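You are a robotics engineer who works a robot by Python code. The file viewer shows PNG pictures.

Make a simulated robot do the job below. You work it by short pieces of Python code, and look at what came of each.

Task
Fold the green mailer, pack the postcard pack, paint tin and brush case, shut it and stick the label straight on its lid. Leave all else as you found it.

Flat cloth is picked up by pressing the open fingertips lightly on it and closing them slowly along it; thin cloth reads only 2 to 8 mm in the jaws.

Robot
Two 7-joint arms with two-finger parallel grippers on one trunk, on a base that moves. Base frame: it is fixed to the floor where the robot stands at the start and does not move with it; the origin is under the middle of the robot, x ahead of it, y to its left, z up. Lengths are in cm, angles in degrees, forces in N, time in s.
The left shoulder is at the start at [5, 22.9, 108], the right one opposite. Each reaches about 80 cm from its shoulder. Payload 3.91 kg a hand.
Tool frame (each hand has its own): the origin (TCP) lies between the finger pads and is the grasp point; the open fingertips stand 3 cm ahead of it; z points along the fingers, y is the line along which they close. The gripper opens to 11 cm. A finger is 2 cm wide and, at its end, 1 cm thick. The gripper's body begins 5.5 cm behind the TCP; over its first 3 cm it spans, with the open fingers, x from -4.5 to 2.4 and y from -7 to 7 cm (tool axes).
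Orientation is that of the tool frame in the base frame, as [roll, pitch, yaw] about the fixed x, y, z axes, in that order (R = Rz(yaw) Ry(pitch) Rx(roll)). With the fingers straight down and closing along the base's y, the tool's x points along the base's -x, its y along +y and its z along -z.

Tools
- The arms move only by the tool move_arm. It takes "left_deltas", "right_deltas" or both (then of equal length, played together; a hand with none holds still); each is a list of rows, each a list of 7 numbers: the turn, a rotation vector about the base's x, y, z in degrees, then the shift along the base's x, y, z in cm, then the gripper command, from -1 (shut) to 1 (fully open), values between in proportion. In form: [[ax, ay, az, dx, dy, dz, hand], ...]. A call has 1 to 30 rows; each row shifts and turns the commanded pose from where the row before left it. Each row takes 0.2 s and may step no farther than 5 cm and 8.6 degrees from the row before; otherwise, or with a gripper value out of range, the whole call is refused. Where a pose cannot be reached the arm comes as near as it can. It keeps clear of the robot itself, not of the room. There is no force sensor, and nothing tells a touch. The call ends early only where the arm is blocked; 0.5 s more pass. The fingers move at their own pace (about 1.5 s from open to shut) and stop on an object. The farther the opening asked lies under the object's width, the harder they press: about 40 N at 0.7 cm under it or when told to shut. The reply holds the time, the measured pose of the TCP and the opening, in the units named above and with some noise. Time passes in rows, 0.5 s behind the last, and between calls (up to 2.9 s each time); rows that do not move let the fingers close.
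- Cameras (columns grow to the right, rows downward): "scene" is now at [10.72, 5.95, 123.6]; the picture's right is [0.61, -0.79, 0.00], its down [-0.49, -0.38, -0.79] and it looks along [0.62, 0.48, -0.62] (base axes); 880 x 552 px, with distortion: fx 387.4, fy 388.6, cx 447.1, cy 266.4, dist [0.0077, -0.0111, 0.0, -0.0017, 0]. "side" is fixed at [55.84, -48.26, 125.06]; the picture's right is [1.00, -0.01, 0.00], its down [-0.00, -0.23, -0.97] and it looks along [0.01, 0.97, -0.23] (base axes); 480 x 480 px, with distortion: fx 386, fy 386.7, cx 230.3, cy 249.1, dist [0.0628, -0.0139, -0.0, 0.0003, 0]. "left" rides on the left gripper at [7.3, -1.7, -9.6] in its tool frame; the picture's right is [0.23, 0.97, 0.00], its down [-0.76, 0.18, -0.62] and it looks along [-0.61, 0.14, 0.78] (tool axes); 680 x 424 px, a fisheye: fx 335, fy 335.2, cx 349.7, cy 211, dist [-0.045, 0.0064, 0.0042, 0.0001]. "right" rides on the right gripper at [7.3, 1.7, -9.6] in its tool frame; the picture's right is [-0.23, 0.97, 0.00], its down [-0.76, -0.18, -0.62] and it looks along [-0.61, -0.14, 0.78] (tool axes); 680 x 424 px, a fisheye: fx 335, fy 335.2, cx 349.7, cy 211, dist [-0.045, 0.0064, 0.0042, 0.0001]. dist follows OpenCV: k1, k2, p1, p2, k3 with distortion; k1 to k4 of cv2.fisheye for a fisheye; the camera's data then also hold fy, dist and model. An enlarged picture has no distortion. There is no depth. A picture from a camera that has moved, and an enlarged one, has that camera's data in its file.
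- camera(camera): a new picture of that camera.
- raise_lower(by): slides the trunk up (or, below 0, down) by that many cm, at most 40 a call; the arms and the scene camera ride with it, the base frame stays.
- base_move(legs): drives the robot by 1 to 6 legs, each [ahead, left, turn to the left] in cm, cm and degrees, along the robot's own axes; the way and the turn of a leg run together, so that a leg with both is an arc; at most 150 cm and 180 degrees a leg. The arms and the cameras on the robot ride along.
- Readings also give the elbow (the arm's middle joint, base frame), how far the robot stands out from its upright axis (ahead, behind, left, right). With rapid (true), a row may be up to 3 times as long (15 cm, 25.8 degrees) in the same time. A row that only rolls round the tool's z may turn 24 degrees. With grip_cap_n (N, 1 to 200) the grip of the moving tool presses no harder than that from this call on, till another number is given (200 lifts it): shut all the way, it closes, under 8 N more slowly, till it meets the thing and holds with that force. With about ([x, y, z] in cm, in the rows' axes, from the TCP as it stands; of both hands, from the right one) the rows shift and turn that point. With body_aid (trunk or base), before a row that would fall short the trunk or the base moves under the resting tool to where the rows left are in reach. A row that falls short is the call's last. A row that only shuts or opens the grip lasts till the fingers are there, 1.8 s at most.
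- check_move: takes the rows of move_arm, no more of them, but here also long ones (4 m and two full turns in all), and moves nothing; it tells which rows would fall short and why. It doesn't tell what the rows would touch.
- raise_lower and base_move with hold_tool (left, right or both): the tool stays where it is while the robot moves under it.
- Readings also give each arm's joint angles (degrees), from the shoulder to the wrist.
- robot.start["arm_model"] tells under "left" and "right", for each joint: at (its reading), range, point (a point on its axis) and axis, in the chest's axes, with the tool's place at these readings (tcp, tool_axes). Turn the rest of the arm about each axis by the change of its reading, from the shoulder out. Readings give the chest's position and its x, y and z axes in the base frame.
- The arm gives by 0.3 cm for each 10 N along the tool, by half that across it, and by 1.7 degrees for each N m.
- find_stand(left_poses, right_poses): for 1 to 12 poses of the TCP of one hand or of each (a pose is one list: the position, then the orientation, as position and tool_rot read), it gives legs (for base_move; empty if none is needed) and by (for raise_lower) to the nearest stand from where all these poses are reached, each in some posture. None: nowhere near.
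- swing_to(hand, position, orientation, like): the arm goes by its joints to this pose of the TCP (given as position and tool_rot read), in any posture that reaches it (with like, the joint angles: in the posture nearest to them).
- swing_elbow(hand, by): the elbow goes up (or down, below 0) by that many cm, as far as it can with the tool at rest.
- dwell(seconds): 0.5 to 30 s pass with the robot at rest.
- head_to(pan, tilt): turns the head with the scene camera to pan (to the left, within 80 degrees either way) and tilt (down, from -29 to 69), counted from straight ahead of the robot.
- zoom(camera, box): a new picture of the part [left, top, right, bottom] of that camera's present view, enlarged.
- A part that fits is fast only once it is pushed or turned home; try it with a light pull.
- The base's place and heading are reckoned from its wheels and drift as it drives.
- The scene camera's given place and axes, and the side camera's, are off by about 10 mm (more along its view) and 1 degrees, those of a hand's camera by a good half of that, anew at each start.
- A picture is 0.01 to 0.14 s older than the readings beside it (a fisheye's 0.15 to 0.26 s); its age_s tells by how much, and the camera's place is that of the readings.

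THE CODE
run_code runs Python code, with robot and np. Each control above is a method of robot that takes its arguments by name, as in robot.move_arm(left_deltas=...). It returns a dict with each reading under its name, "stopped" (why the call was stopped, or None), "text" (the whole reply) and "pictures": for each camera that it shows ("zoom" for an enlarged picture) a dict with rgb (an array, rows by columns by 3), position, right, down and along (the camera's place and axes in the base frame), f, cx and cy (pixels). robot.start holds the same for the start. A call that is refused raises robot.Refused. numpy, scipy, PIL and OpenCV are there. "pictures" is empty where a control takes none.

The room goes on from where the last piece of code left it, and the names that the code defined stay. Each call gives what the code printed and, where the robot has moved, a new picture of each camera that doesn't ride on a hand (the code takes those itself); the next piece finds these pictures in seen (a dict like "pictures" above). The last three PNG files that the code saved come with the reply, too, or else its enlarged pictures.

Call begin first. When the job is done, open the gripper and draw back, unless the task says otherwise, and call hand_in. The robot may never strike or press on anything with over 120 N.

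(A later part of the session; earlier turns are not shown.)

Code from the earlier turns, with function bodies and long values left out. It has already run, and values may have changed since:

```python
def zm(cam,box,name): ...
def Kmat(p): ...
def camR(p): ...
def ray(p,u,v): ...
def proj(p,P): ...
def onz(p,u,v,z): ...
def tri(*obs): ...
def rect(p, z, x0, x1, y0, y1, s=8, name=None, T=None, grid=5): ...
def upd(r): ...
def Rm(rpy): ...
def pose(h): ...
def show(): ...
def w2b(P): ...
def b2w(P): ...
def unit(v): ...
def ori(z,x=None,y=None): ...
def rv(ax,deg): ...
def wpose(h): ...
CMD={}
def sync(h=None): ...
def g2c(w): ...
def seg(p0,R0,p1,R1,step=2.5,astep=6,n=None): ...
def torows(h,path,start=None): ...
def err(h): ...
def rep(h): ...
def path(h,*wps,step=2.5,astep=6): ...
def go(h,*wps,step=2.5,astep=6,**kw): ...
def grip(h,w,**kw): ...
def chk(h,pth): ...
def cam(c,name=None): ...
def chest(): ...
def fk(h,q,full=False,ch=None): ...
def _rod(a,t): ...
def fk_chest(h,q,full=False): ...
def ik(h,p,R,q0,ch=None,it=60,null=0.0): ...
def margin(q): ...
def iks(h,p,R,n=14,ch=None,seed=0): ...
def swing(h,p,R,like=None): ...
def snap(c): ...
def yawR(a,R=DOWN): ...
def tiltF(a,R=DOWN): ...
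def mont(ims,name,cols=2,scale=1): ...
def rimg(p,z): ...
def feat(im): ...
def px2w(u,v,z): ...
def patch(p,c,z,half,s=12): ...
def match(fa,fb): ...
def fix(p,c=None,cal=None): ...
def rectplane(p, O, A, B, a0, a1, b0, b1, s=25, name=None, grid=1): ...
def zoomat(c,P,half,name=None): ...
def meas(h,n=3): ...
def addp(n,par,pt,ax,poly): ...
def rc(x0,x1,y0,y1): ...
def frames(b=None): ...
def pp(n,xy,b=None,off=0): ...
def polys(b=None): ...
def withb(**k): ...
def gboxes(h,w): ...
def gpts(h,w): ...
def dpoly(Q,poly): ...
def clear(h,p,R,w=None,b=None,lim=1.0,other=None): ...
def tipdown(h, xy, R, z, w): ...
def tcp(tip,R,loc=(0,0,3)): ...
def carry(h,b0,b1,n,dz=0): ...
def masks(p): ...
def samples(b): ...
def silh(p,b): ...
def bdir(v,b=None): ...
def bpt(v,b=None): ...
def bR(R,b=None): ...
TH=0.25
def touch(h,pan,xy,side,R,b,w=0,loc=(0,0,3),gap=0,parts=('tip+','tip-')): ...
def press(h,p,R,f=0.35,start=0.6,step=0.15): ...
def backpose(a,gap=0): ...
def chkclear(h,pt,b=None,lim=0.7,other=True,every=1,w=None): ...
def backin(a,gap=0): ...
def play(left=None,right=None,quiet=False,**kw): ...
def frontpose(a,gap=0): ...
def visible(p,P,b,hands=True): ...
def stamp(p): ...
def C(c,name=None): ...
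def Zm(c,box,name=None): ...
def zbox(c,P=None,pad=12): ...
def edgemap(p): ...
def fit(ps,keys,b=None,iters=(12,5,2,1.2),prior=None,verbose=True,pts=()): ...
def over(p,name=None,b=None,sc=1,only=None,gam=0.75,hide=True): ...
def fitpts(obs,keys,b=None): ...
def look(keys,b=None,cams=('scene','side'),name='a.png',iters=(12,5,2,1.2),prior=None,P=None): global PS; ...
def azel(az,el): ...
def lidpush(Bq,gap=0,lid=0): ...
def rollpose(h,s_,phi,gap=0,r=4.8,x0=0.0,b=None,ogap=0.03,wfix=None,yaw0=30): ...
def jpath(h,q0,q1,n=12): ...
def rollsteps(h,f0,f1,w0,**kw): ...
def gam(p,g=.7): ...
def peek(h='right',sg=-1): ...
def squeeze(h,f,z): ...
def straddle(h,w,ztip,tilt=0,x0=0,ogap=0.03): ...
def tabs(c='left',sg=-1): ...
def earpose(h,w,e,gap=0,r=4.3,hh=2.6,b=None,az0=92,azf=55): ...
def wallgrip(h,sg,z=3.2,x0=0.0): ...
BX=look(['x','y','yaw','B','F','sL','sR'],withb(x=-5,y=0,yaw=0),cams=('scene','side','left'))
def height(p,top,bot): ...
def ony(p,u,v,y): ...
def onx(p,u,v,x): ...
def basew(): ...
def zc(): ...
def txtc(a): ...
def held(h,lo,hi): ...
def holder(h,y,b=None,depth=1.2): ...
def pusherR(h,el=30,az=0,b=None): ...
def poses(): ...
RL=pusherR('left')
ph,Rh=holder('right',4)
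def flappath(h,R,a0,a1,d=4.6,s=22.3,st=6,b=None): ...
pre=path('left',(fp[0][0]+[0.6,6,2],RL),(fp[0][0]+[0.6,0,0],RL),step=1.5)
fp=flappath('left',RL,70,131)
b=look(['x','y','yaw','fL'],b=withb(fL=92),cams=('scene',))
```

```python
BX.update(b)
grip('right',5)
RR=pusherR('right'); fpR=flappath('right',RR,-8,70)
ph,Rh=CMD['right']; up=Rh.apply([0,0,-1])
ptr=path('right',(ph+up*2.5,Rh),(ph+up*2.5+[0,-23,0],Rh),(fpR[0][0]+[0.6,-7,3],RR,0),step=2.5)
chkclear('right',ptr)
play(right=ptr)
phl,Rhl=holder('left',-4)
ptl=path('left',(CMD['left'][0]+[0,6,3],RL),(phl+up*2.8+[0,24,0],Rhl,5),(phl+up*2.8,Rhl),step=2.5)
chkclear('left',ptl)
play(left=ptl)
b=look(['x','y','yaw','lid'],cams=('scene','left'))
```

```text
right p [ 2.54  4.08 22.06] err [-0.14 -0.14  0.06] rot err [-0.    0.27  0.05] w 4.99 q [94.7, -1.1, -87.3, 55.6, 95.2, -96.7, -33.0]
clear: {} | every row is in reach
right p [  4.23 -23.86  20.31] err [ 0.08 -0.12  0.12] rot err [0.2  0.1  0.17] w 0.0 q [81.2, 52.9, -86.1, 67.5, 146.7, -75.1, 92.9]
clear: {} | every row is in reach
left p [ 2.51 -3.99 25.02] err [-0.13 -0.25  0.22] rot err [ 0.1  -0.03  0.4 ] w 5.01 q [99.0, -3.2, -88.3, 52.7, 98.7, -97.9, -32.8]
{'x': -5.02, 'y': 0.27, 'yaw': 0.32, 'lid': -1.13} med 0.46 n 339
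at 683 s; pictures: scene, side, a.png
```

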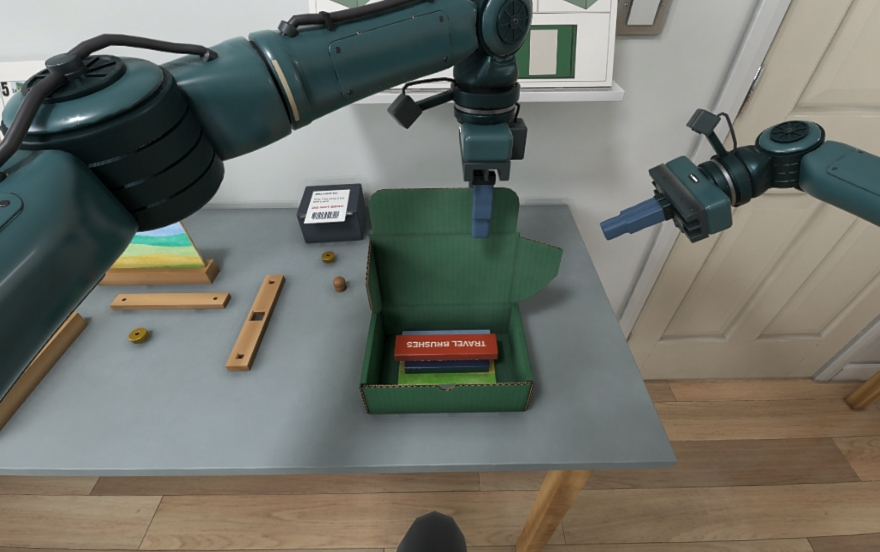

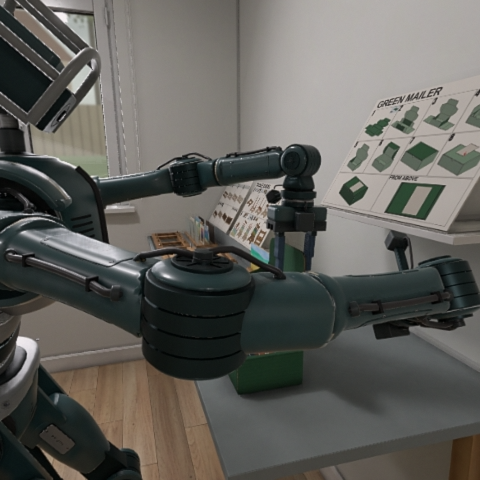

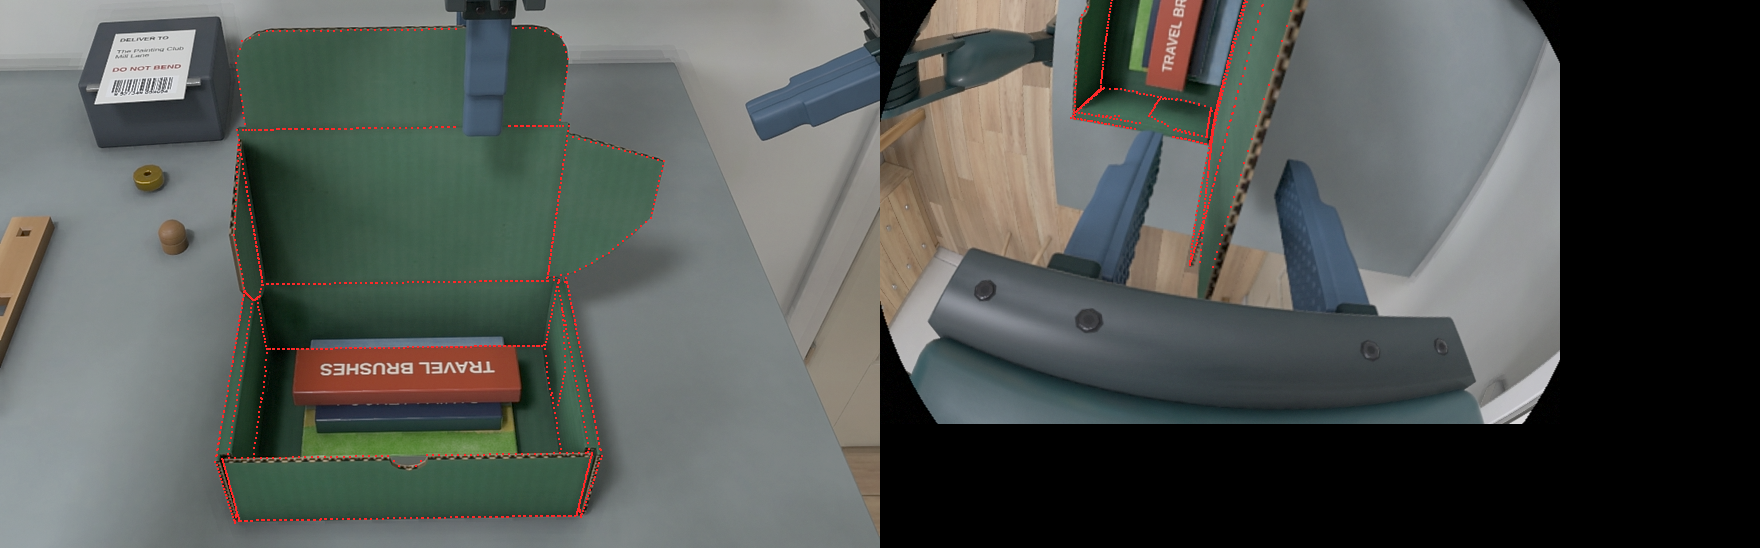

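```python
BX.update(b)
phl,Rhl=holder('left',-4)
go('left',(phl+[0.1,0,0],Rhl,1.6),step=0.8)
grip('left',0,grip_cap_n=40)
RR=pusherR('right'); fpR=flappath('right',RR,-8,132)
pre=path('right',(fpR[0][0]+[0.6,0,0],RR),step=1.5)
chkclear('right',pre,lim=0.3)
play(right=pre)
play(right=fpR)
b=look(['x','y','yaw','fR'],b=withb(fR=131),cams=('scene',),name='b.png')
play(right=flappath('right',RR,132,70,st=8))
b=look(['x','y','yaw','fR'],b=withb(fR=88),cams=('scene',))
```

```text
left p [ 2.38 -3.92 22.13] err [-0.12 -0.23  0.12] rot err [ 0.1  -0.07  0.38] w 1.59 q [96.8, -1.8, -90.9, 56.0, 98.0, -94.1, -31.3]
left p [ 2.35 -4.02 21.99] err [-0.15 -0.33 -0.02] rot err [ 0.1  -0.07  0.38] w 0.25 q [96.8, -1.9, -90.8, 55.9, 98.0, -94.1, -31.4]
clear: {} | every row is in reach
right p [  3.99 -16.72  17.33] err [-0.15 -0.04  0.12] rot err [-0.    0.05  0.26] w 0.0 q [77.2, 47.8, -85.6, 72.7, 143.7, -65.1, 96.0]
right p [-2.25 -9.81 17.08] err [ 0.03 -0.16  0.12] rot err [-0.    0.1  -0.25] w 0.0 q [77.1, 51.4, -88.8, 94.9, 137.8, -48.4, 107.3]
{'x': -5.06, 'y': 0.34, 'yaw': 0.38, 'fR': 130.12} med 0.36 n 251
right p [ -1.41 -14.32  16.99] err [0.07 0.14 0.12] rot err [-0.    0.1   0.05] w 0.0 q [75.2, 55.3, -86.1, 91.2, 140.2, -55.0, 102.0]
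{'x': -5.05, 'y': 0.27, 'yaw': 0.59, 'fR': 85.88} med 0.38 n 227
at 694 s; pictures: scene, side, b.png, a.png
```

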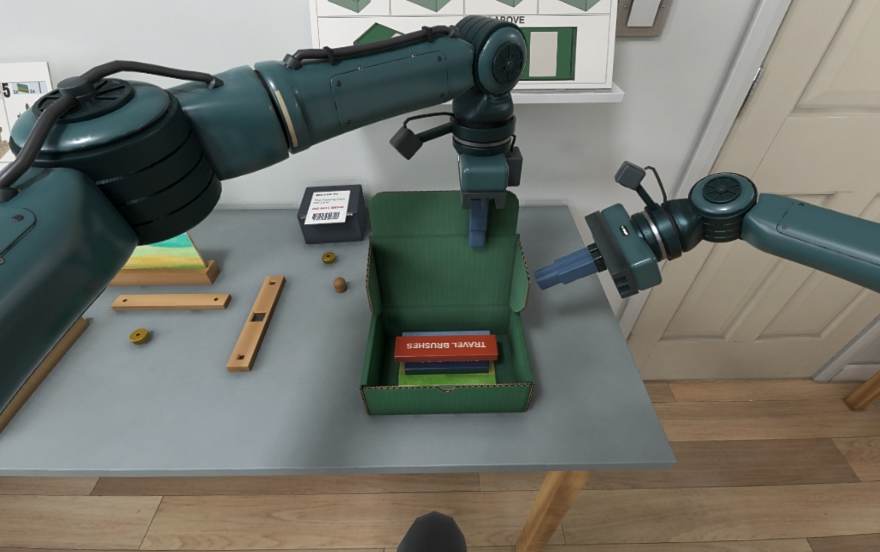

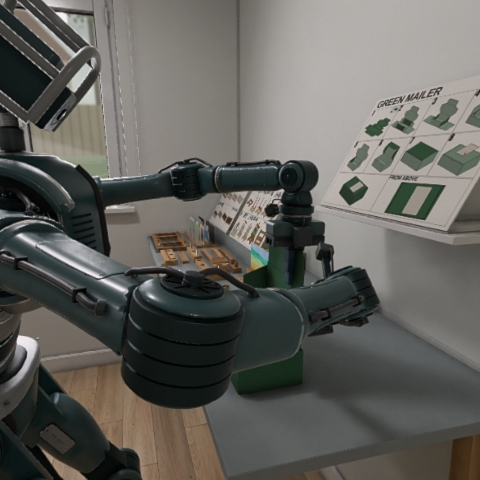

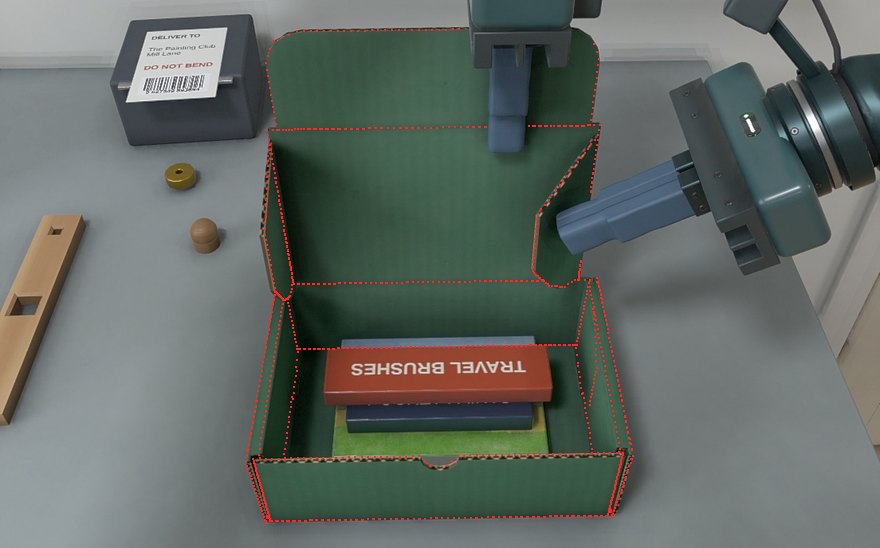

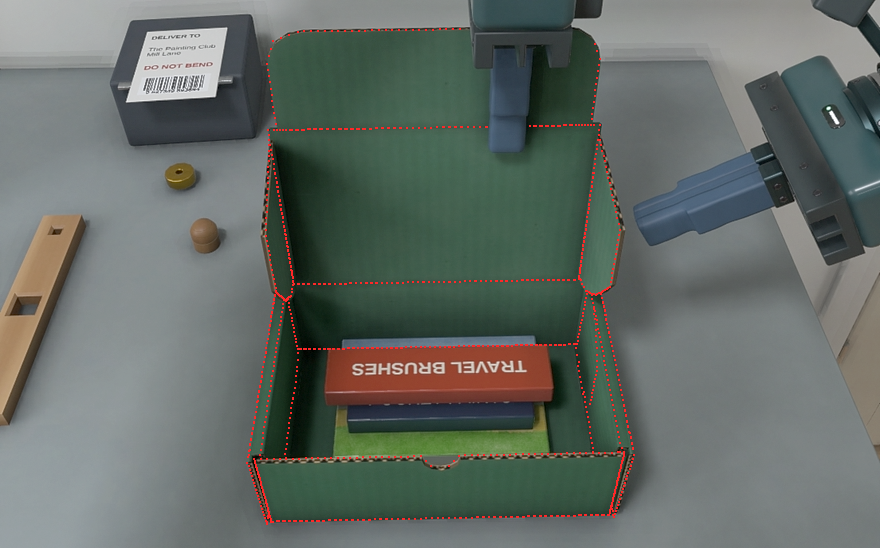

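```python
play(right=flappath('right',RR,70,139,st=7))
b=look(['x','y','yaw','fR'],b=withb(fR=137),cams=('scene',),name=None)
play(right=flappath('right',RR,139,70,st=8))
b=look(['x','y','yaw','fR','fL'],b=withb(fR=92),cams=('scene',))
```

```text
right p [-1.89 -9.34 17.18] err [ 0.06 -0.16  0.19] rot err [-0.2   0.05 -0.04] w 0.0 q [77.6, 50.6, -87.6, 94.5, 136.9, -49.2, 109.2]
{'x': -5.03, 'y': 0.32, 'yaw': 0.61, 'fR': 137.77} med 0.41 n 251
right p [ -1.47 -14.57  17.12] err [ 0.01 -0.11  0.25] rot err [-0.1   0.1  -0.05] w 0.0 q [75.4, 55.6, -84.8, 91.6, 139.6, -55.9, 103.5]
{'x': -5.0, 'y': 0.28, 'yaw': 0.59, 'fR': 93.02, 'fL': 93.56} med 0.37 n 239
at 699 s; pictures: scene, side, a.png
```

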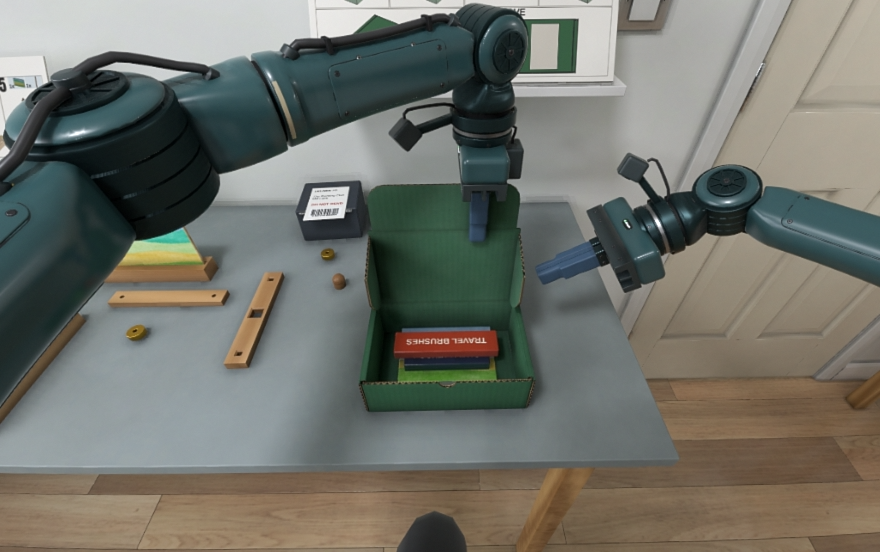

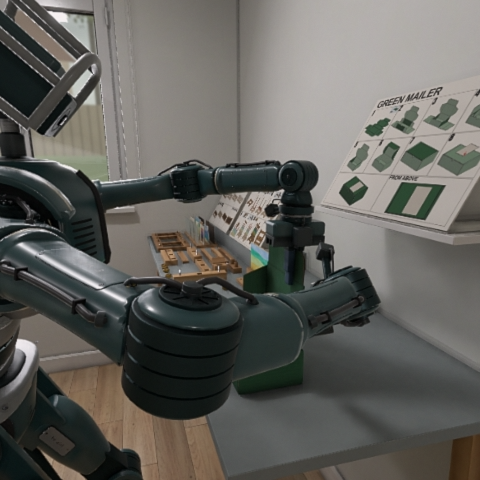

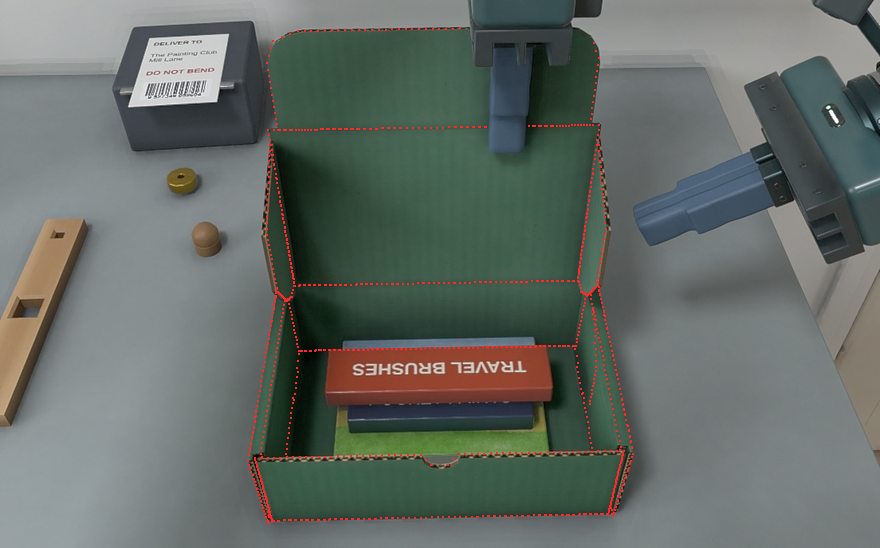

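```python
BX.update(b)
grip('left',5)
ph,Rh=CMD['left']
RB=pusherR('left',el=20,az=-4)
pB=touch('left','B',[6.67+4.6,3.6],-1,RB,BX,gap=0.05,parts=('tip+','tip-','fin+','fin-'))
print(pB, clear('left',pB,RB,0,lim=0.8))
ptl=path('left',(ph+up*2.8,Rh),(ph+up*2.8+[0,24,0],Rh),(pB+[1.5,14,10],RB,0),(pB+[1.0,8,2.5],RB),(pB+[1.0,0,0],RB),step=2.5)
chkclear('left',ptl)
```

```text
left p [ 2.33 -3.89 22.  ] err [-0.16 -0.2  -0.01] rot err [ 0.1  -0.17  0.28] w 5.03 q [97.5, -2.0, -90.4, 55.6, 98.3, -94.8, -31.6]
[3.43 6.78 5.72] [('tip+', 'B', 0.38), ('tip+', 'lid', 0.72), ('fin+', 'B', 0.05), ('fin+', 'lid', 0.12), ('fin+', 'eBL', 0.37), ('fin+', 'fL', 0.28), ('fin+', 'sL', 0.39), ('fin+', 'pL', 0.79), ('fin+', 'iL', 0.79), ('body', 'lid', 0.77), ('body', 'fL', 0.77), ('body', 'sL', 0.5), ('body', 'pL', 0.53)]
clear: {('body', 'sL'): (0.56, 49), ('body', 'pL'): (0.59, 49)} | left hand would fall short: row 28 (row 28: joint 5, 6 at its end (1 is at the shoulder); short by 0.3 cm and 3.0 degrees; no clear posture reaches the last pose from here; it does with the base 10.0 cm ahead and 0.0 to the left; it does with the tool turned by [7.0, -10.0, 8.0] degrees about the base axes; with body_aid the robot looks for a place from which the rows are in reach)
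at 700 s; pictures: scene, side
```

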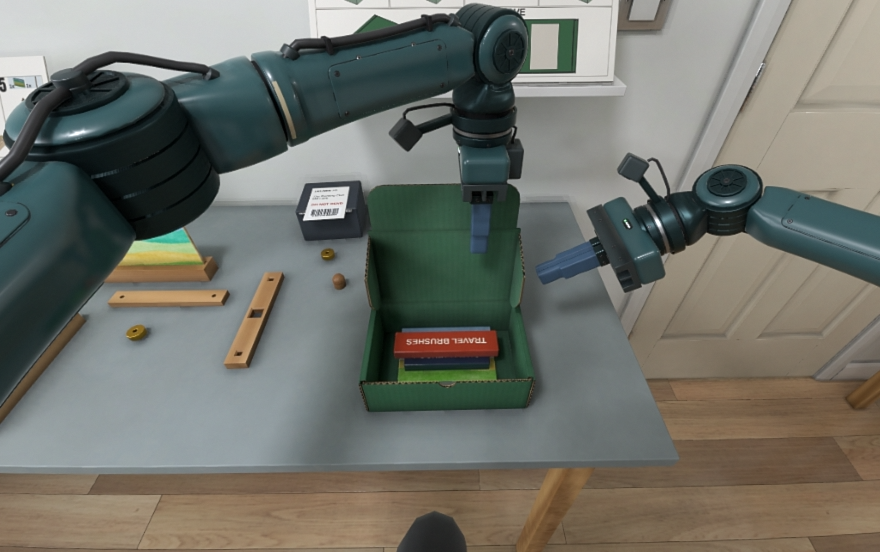

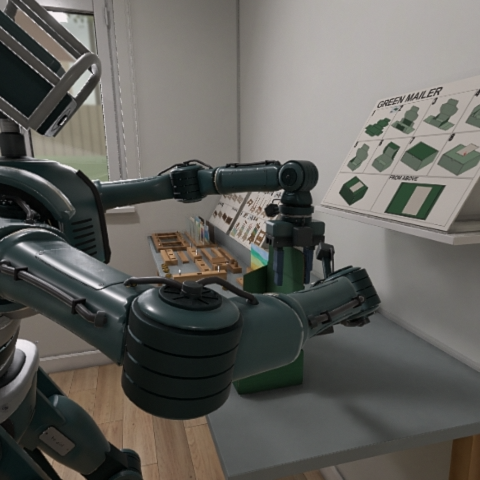

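```python
pB=touch('left','B',[6.67+3.8,3.9],-1,RB,BX,gap=0.05,parts=('tip+','tip-','fin+','fin-'))
print(pB, clear('left',pB,RB,0,lim=0.9))
pt1=path('left',(ph+up*2.8,Rh),(ph+up*2.8+[0,23,0],Rh),([1,26,24],yawR(-10),0),step=3,astep=8)
print(len(pt1)); chkclear('left',pt1)
play(left=pt1)
ptl=path('left',(pB+[1.0,16,11],RB,0),(pB+[1.0,8,2.9],RB),(pB+[1.0,0,0],RB),step=2.5,astep=8)
print(len(ptl)); chkclear('left',ptl)
```

```text
[3.41 7.08 4.92] [('tip+', 'B', 0.38), ('fin+', 'B', 0.05), ('fin+', 'lid', 0.26), ('fin+', 'eBL', 0.34), ('fin+', 'fL', 0.33), ('fin+', 'sL', 0.35), ('fin+', 'pL', 0.75), ('fin+', 'iL', 0.75), ('body', 'B', 0.9), ('body', 'sL', 0.51), ('body', 'pL', 0.54)]
19
clear: {} | every row is in reach
left p [ 0.87 25.84 24.13] err [-0.13 -0.16  0.13] rot err [-0.18  0.13  0.7 ] w 0.0 q [100.9, 45.9, -92.3, 87.5, 97.6, -95.9, 32.5]
24
clear: {('body', 'sL'): (0.56, 23), ('body', 'pL'): (0.59, 23)} | every row is in reach
at 704 s; pictures: scene, side
```

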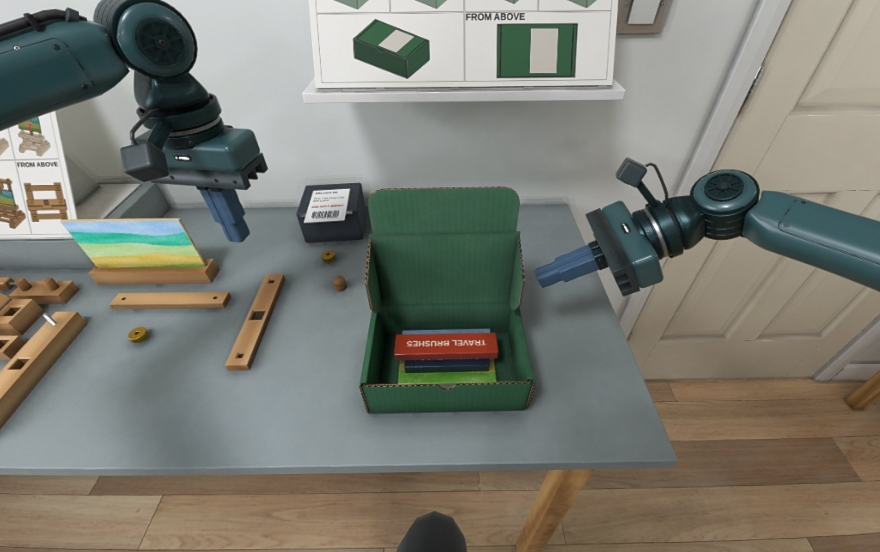

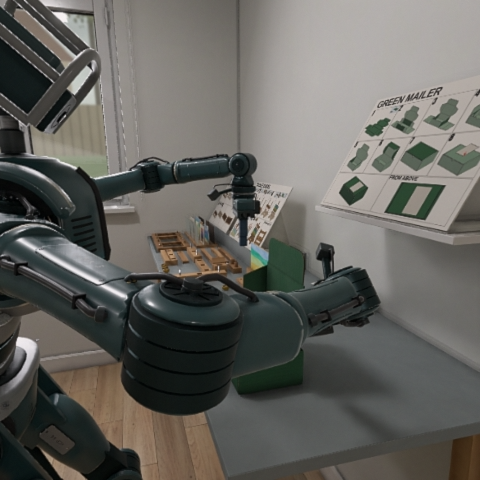

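```python
play(left=ptl)
ph,Rh=holder('right',3.8,depth=-2.0); up=Rh.apply([0,0,-1])
ptr=path('right',(CMD['right'][0]+[0,-6,3],RR),(ph+[0,-24,0],Rh,5),(ph,Rh),step=2.5)
chkclear('right',ptr)
play(right=ptr)
b=look(['x','y','yaw','lid','tuck'],cams=('scene','side'))
pl=C('left'); over(pl,'b.png',b=b,sc=1.4)
```

```text
left p [4.39 6.74 5.  ] err [-0.01 -0.34  0.08] rot err [-0.07  0.58  0.01] w 0.0 q [56.9, 26.9, -71.9, 54.7, 139.6, -63.8, 83.1]
clear: {} | every row is in reach
right p [ 2.47  3.89 25.36] err [-0.01 -0.27  0.15] rot err [ 0.   -0.07 -0.29] w 5.02 q [99.5, -1.0, -87.6, 55.5, 98.4, -98.3, -32.9]
{'x': -4.97, 'y': 0.22, 'yaw': 0.74, 'lid': -1.72, 'tuck': 3.05} med 0.58 n 494
at 719 s; pictures: scene, side, a.png, b.png
```

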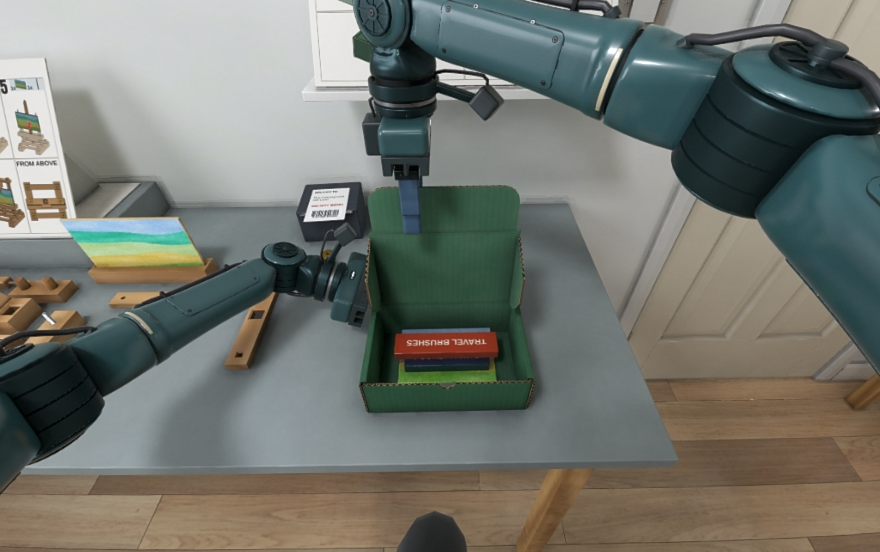

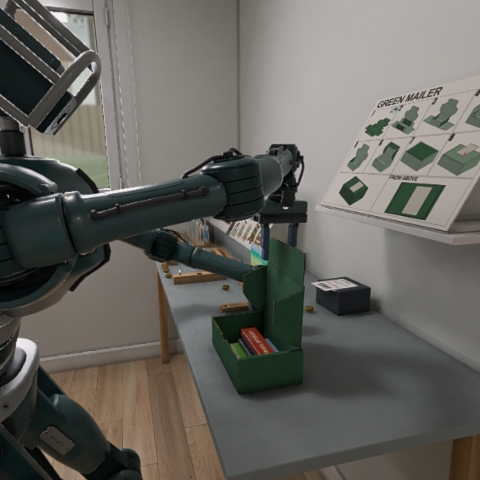

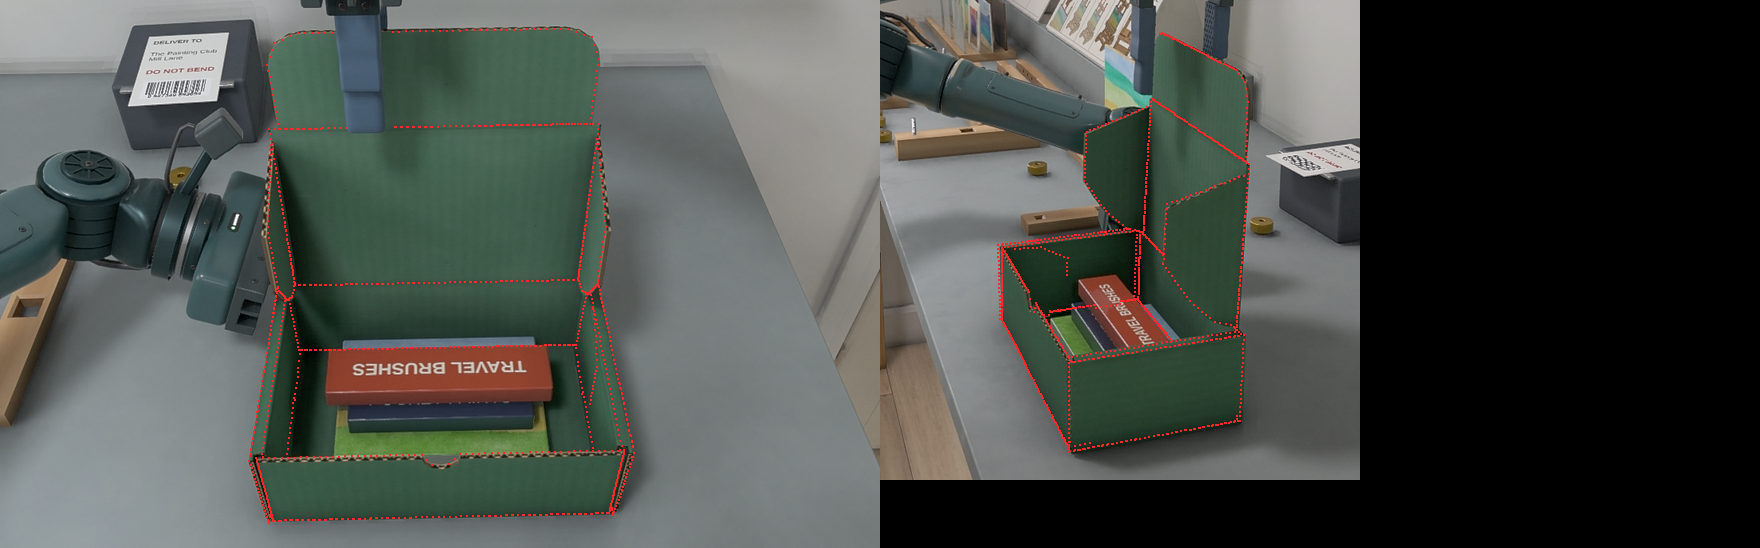

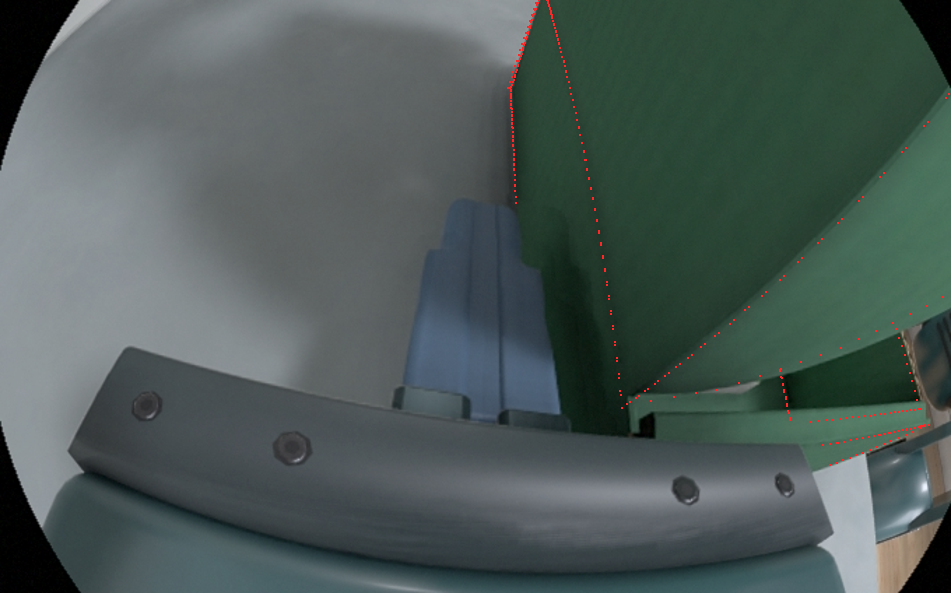

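```python
BX.update(x=-4.98,y=0.25,yaw=0.65,lid=-1.6,tuck=2.0)
go('left',(pB+[0.05,0.5,0],RB),step=0.5)
def tuckgrip(T,L=None,y=3.8,a=2.0):
    b=withb(tuck=T,lid=BX['lid'] if L is None else L); Rl,t=frames(b)['tuck']
    z=-Rl[:,0]; R=ori(z,x=-Rl[:,1]); return pp('tuck',[26.77+a,y],b)-3*z,R
go('right',tuckgrip(2)+(1.6,),step=0.5)
grip('right',0,grip_cap_n=30)
pt=[tuckgrip(T) for T in np.arange(6,101,4.0)]
chkclear('right',pt,b=withb(tuck=100),lim=-1)
play(right=pt[:12])
b=look(['x','y','yaw','lid','tuck'],b=withb(tuck=50),cams=('scene','side'))
```

```text
left p [3.47 7.25 4.92] err [ 0.02 -0.33  0.  ] rot err [0.02 0.44 0.19] w 0.0 q [56.4, 29.4, -72.8, 58.4, 140.4, -62.4, 83.2]
right p [ 2.5   3.83 25.34] err [ 0.03 -0.3   0.13] rot err [ 0.   -0.03 -0.45] w 1.61 q [99.6, -0.2, -87.7, 57.4, 97.6, -97.4, -31.9]
right p [ 2.5   3.83 25.36] err [ 0.03 -0.3   0.15] rot err [-0.1  -0.03 -0.05] w 0.22 q [99.6, -0.2, -87.7, 57.4, 97.6, -97.4, -32.3]
clear: {} | every row is in reach
right p [-1.25  4.03 23.75] err [ 0.01 -0.06  0.15] rot err [0.1  0.17 0.05] w 0.22 q [106.0, 9.4, -102.3, 106.1, 55.4, -82.9, 11.8]
{'x': -4.84, 'y': 0.33, 'yaw': 0.9, 'lid': -2.08, 'tuck': 52.42} med 0.74 n 452
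at 724 s; pictures: scene, side, a.png
```

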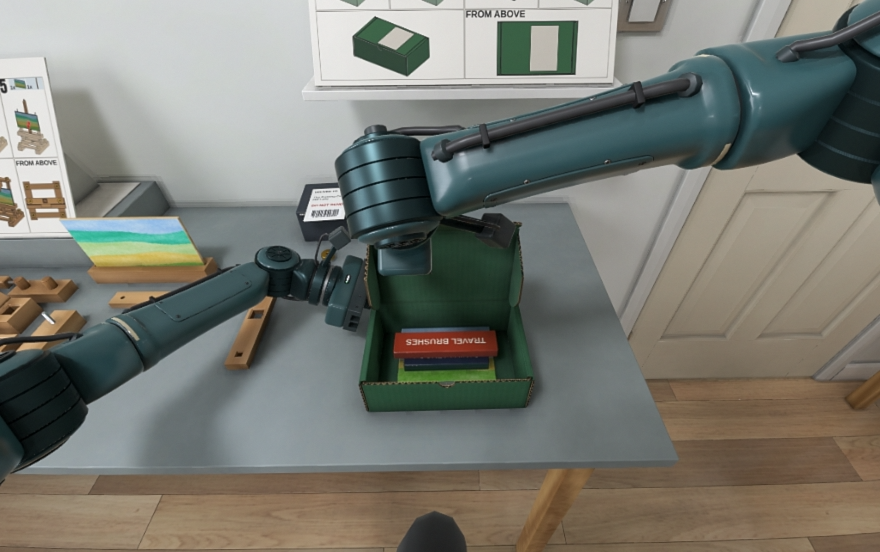

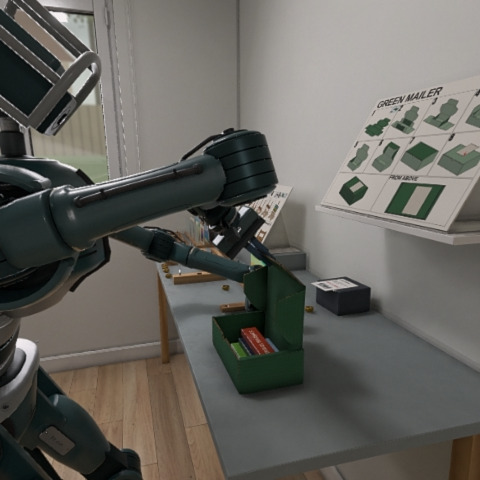

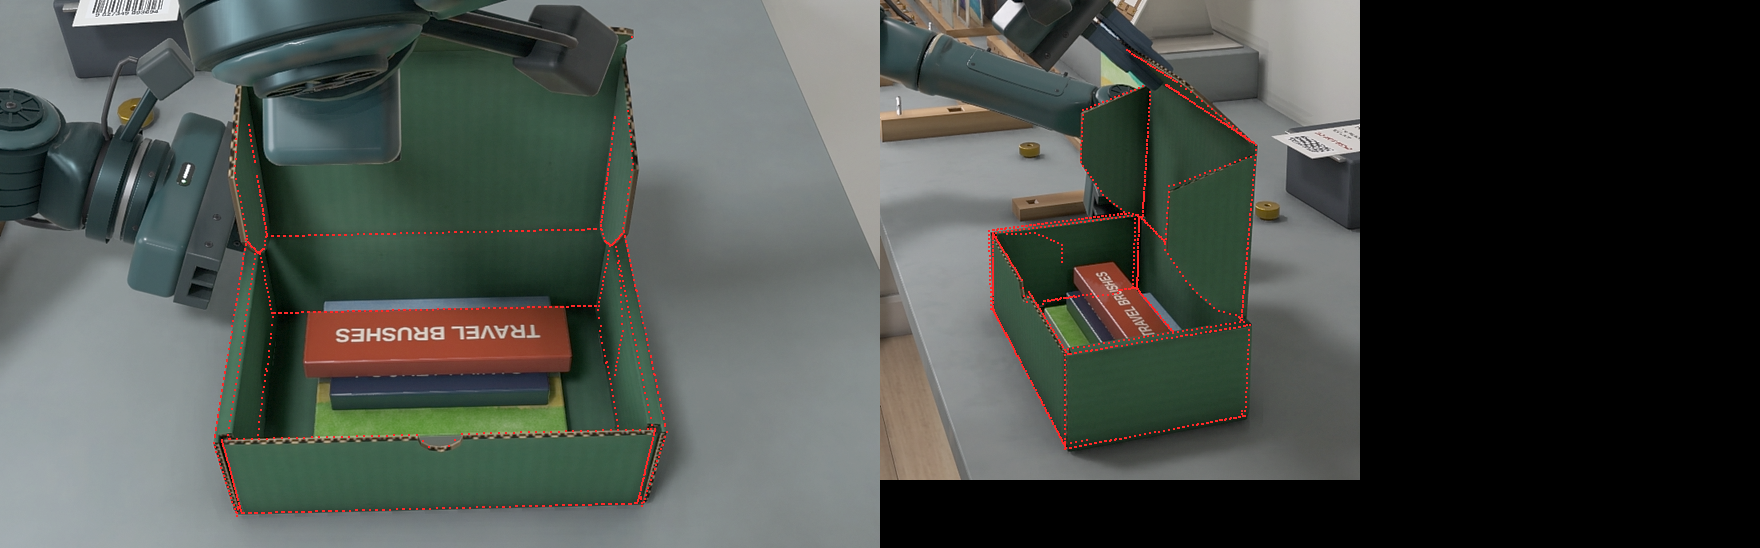

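```python
play(right=pt[12:])
b=look(['x','lid','tuck'],b=withb(tuck=99),cams=('side',),name='b.png')
play(right=[tuckgrip(T) for T in np.arange(93,54,-5.0)])
grip('right',3.5)
p,R=CMD['right']
go('right',(p+R.apply([0,0,-6.5]),R),step=1.5)
b=look(['x','y','yaw','lid','tuck'],b=withb(tuck=56),cams=('side','right'))
```

```text
right p [-2.7   3.92 19.9 ] err [-0.13 -0.16  0.15] rot err [-0.01  0.67  0.35] w 0.22 q [99.5, -6.7, -130.7, 108.4, 7.8, -109.3, 43.7]
{'x': -4.87, 'lid': -3.27, 'tuck': 100.04} med 0.8 n 264
right p [-1.68  3.95 23.3 ] err [ 0.02 -0.14  0.24] rot err [-0.    0.37  0.25] w 0.18 q [106.0, 8.1, -106.6, 110.1, 45.9, -85.0, 19.2]
right p [-1.74  3.97 23.24] err [-0.04 -0.12  0.18] rot err [ 0.2  -0.13  0.35] w 3.5 q [106.0, 8.0, -106.7, 110.3, 45.6, -85.2, 19.5]
right p [-7.09  3.78 27.04] err [-0.05 -0.24  0.28] rot err [ 0.2  -0.03  0.15] w 3.5 q [111.1, 7.7, -101.2, 119.0, 52.7, -93.0, 23.1]
{'x': -4.85, 'y': -0.07, 'yaw': 0.93, 'lid': -1.45, 'tuck': 59.76} med 1.17 n 413
at 731 s; pictures: scene, side, b.png, a.png
```

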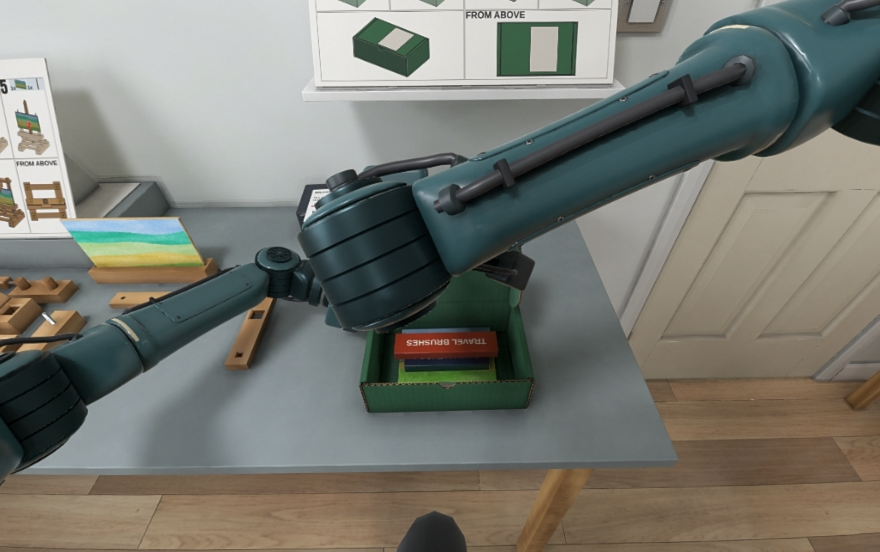

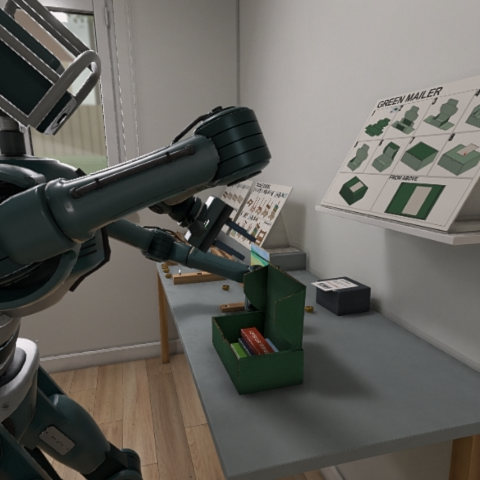

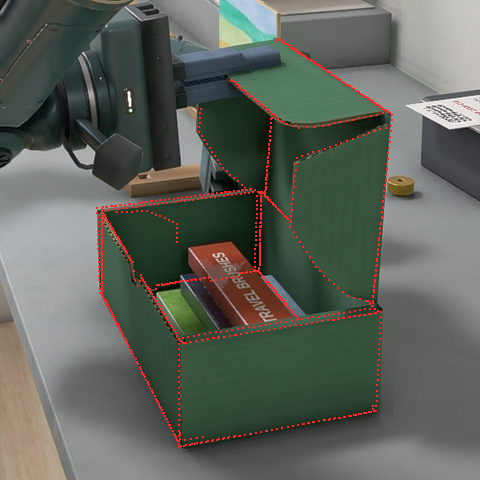

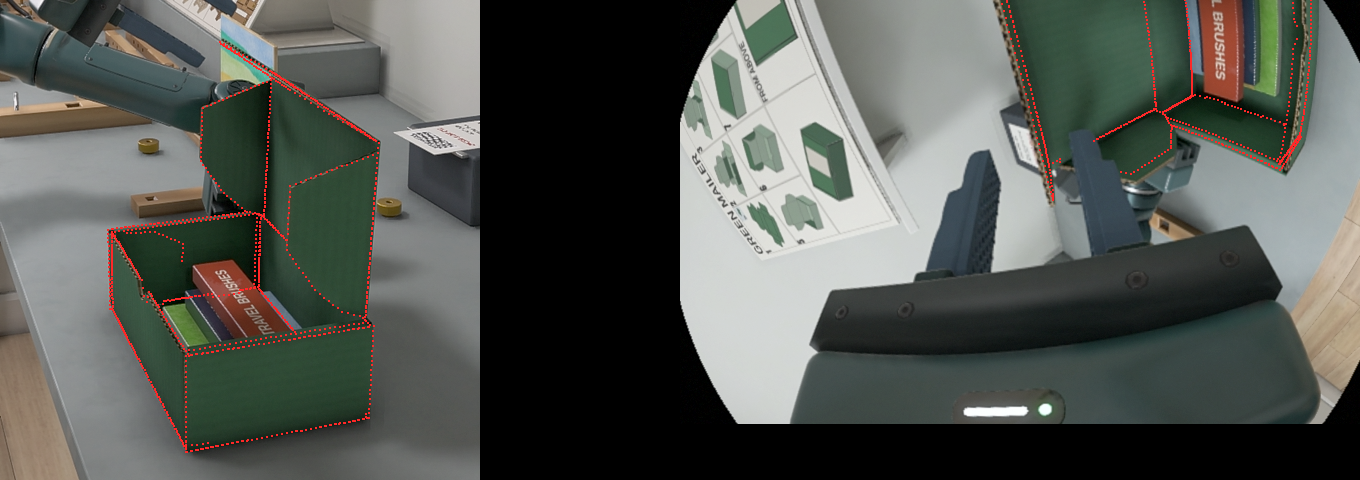

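```python
BX.update(x=-4.88,y=0.22,yaw=0.85,lid=-1.6,tuck=59.0)
YC=5.0
def calR(beta,b=None):
    return ori(bdir([-np.sin(np.radians(beta)),0,-np.cos(np.radians(beta))],b),x=bdir([0,-1,0],b))
def cal(L,T,a,beta,w,gap=0,b0=None):
    b=dict(b0 or BX); b.update(lid=L,tuck=T); R=calR(beta,b); Fr=frames(b)
    Rt,tt=Fr['tuck']; n=-Rt[:,2]; c=pp('tuck',[26.77+a,YC],b)
    p=c-R.apply([0,w/2,3]); G=gpts('right',w)['tip+']@R.as_matrix().T+p
    p=p+n*(TH/2+gap-((G-c)@n).min())
    Rl,tl=Fr['lid']; q=p+R.apply([0,-w/2,3]); loc=(q-tl)@Rl
    return p,R,(-loc[2]-TH/2,26.77-loc[0])
from scipy.optimize import brentq
TT=108; AA=3.7
bis=lambda L,T: 90-(L+BX['B']-90)-T/2
WC=brentq(lambda w: cal(61,TT,AA,bis(61,TT),w)[2][0],2,8,xtol=0.005); WC=round(WC,2); print(WC)
def calpose(L):
    T=np.interp(L,[-1.6,33],[59,TT]); be=min(4,bis(L,TT))
    return cal(L,T,AA,be,WC)+(T,be)
for L in (-1.6,5,12,20,26,30,33,40,50,58,62,66,70):
    p,R,g,T,be=calpose(L); b=withb(lid=L,tuck=T)
    tip=pp('tuck',[33.27,0],b,off=-0.125); ft=pp('F',[-13.77,5],b,off=0.125)
    print(L,round(T),round(be),p,np.round(g,2),'tip-wall',(tip-ft)[[0,2]],[c for c in clear('right',p,R,WC,b,0.5,('left',)+CMD['left']+(0,)) if c[1] not in('tuck','lid')])
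p,R,_=cal(-1.6,59,AA,4,WC,gap=1.5)
pt=path('right',(CMD['right'][0]+[0,0,3.5],None),(p+[0,0,2],R,WC),(p,R),step=2)
chkclear('right',pt)
print(chk('right',pt[-1:]+[calpose(L)[:2] for L in np.arange(0,71,5)]))
```

```text
4.55
-1.6 59 4 [ 2.22  5.33 25.61] [ 1.57 -2.34] tip-wall [ 8.56 16.7 ] []
5 68 4 [ 0.04  5.29 24.5 ] [ 1.08 -1.08] tip-wall [ 6.25 15.08] []
12 78 4 [-1.82  5.27 23.  ] [0.68 0.29] tip-wall [ 4.32 12.99] []
20 90 4 [-3.44  5.24 21.3 ] [0.37 1.62] tip-wall [ 2.85 10.36] []
26 98 4 [-4.33  5.23 19.94] [0.18 2.59] tip-wall [2.27 8.36] []
30 104 4 [-4.77  5.22 19.02] [0.07 3.23] tip-wall [2.11 7.07] []
33 108 4 [-5.04  5.22 18.34] [0.   3.69] tip-wall [2.1  6.15] []
40 108 -3 [-6.34  5.2  17.41] [-0.   3.7] tip-wall [1.43 4.74] []
50 108 -13 [-7.99  5.17 15.84] [-0.   3.7] tip-wall [0.78 2.61] []
58 108 -21 [-9.1   5.16 14.38] [-0.   3.7] tip-wall [0.53 0.84] []
62 108 -25 [-9.58  5.15 13.6 ] [-0.   3.7] tip-wall [ 0.5  -0.05] []
66 108 -29 [-10.     5.14  12.79] [-0.   3.7] tip-wall [ 0.53 -0.94] []
70 108 -33 [-10.36   5.14  11.95] [-0.   3.7] tip-wall [ 0.63 -1.83] [('tip+', 'F', 0.3)]
clear: {} | every row is in reach
every row is in reach
at 731 s; pictures: scene, side
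```

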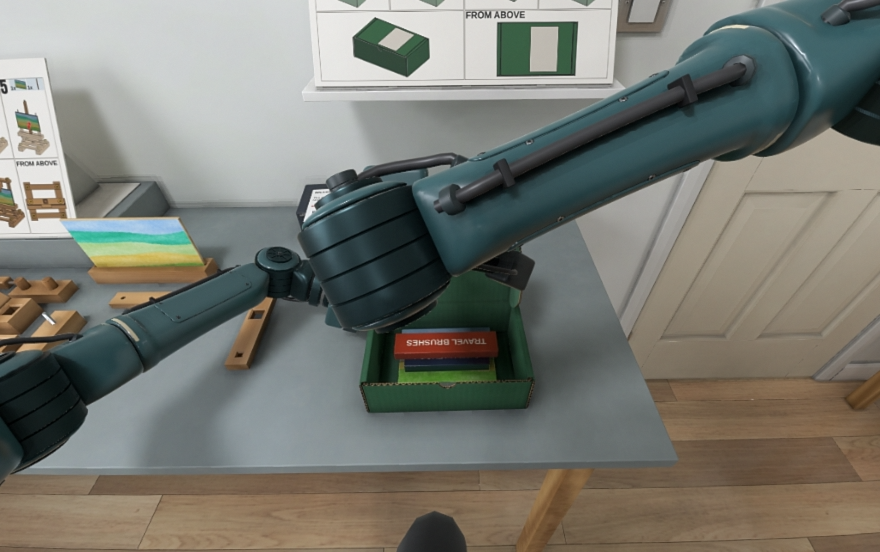

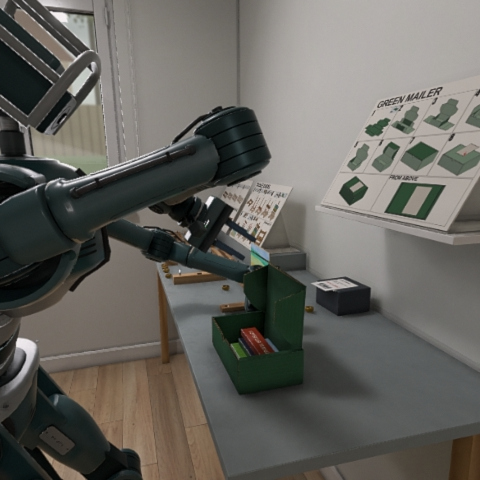

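```python
play(right=pt)
play(right=[cal(-1.6,59,AA,4,WC,gap=0.7)[:2]]+[calpose(L)[:2] for L in np.arange(-1.6,22.1,1.5)])
b=look(['x','y','yaw','lid','tuck'],b=withb(lid=22,tuck=90),cams=('scene','side'))
rep('left')
```

```text
right p [ 2.9   5.   27.02] err [-0.15 -0.34  0.16] rot err [ 0.1  -0.1  -0.25] w 4.51 q [100.5, -5.8, -85.6, 46.4, 98.7, -101.8, -36.9]
right p [-3.67  5.03 21.47] err [-0.09 -0.21  0.37] rot err [ 0.1  -0.1  -0.25] w 4.49 q [95.5, 3.6, -87.8, 73.5, 98.4, -95.2, -20.1]
{'x': -4.95, 'y': 0.26, 'yaw': 0.95, 'lid': 19.1, 'tuck': 91.69} med 0.65 n 499
left p [3.34 7.34 5.04] err [-0.11 -0.24  0.12] rot err [ 0.02  0.51 -0.  ] w 0.0 q [56.3, 29.5, -72.8, 58.6, 140.4, -62.3, 83.3]
at 738 s; pictures: scene, side, a.png
```

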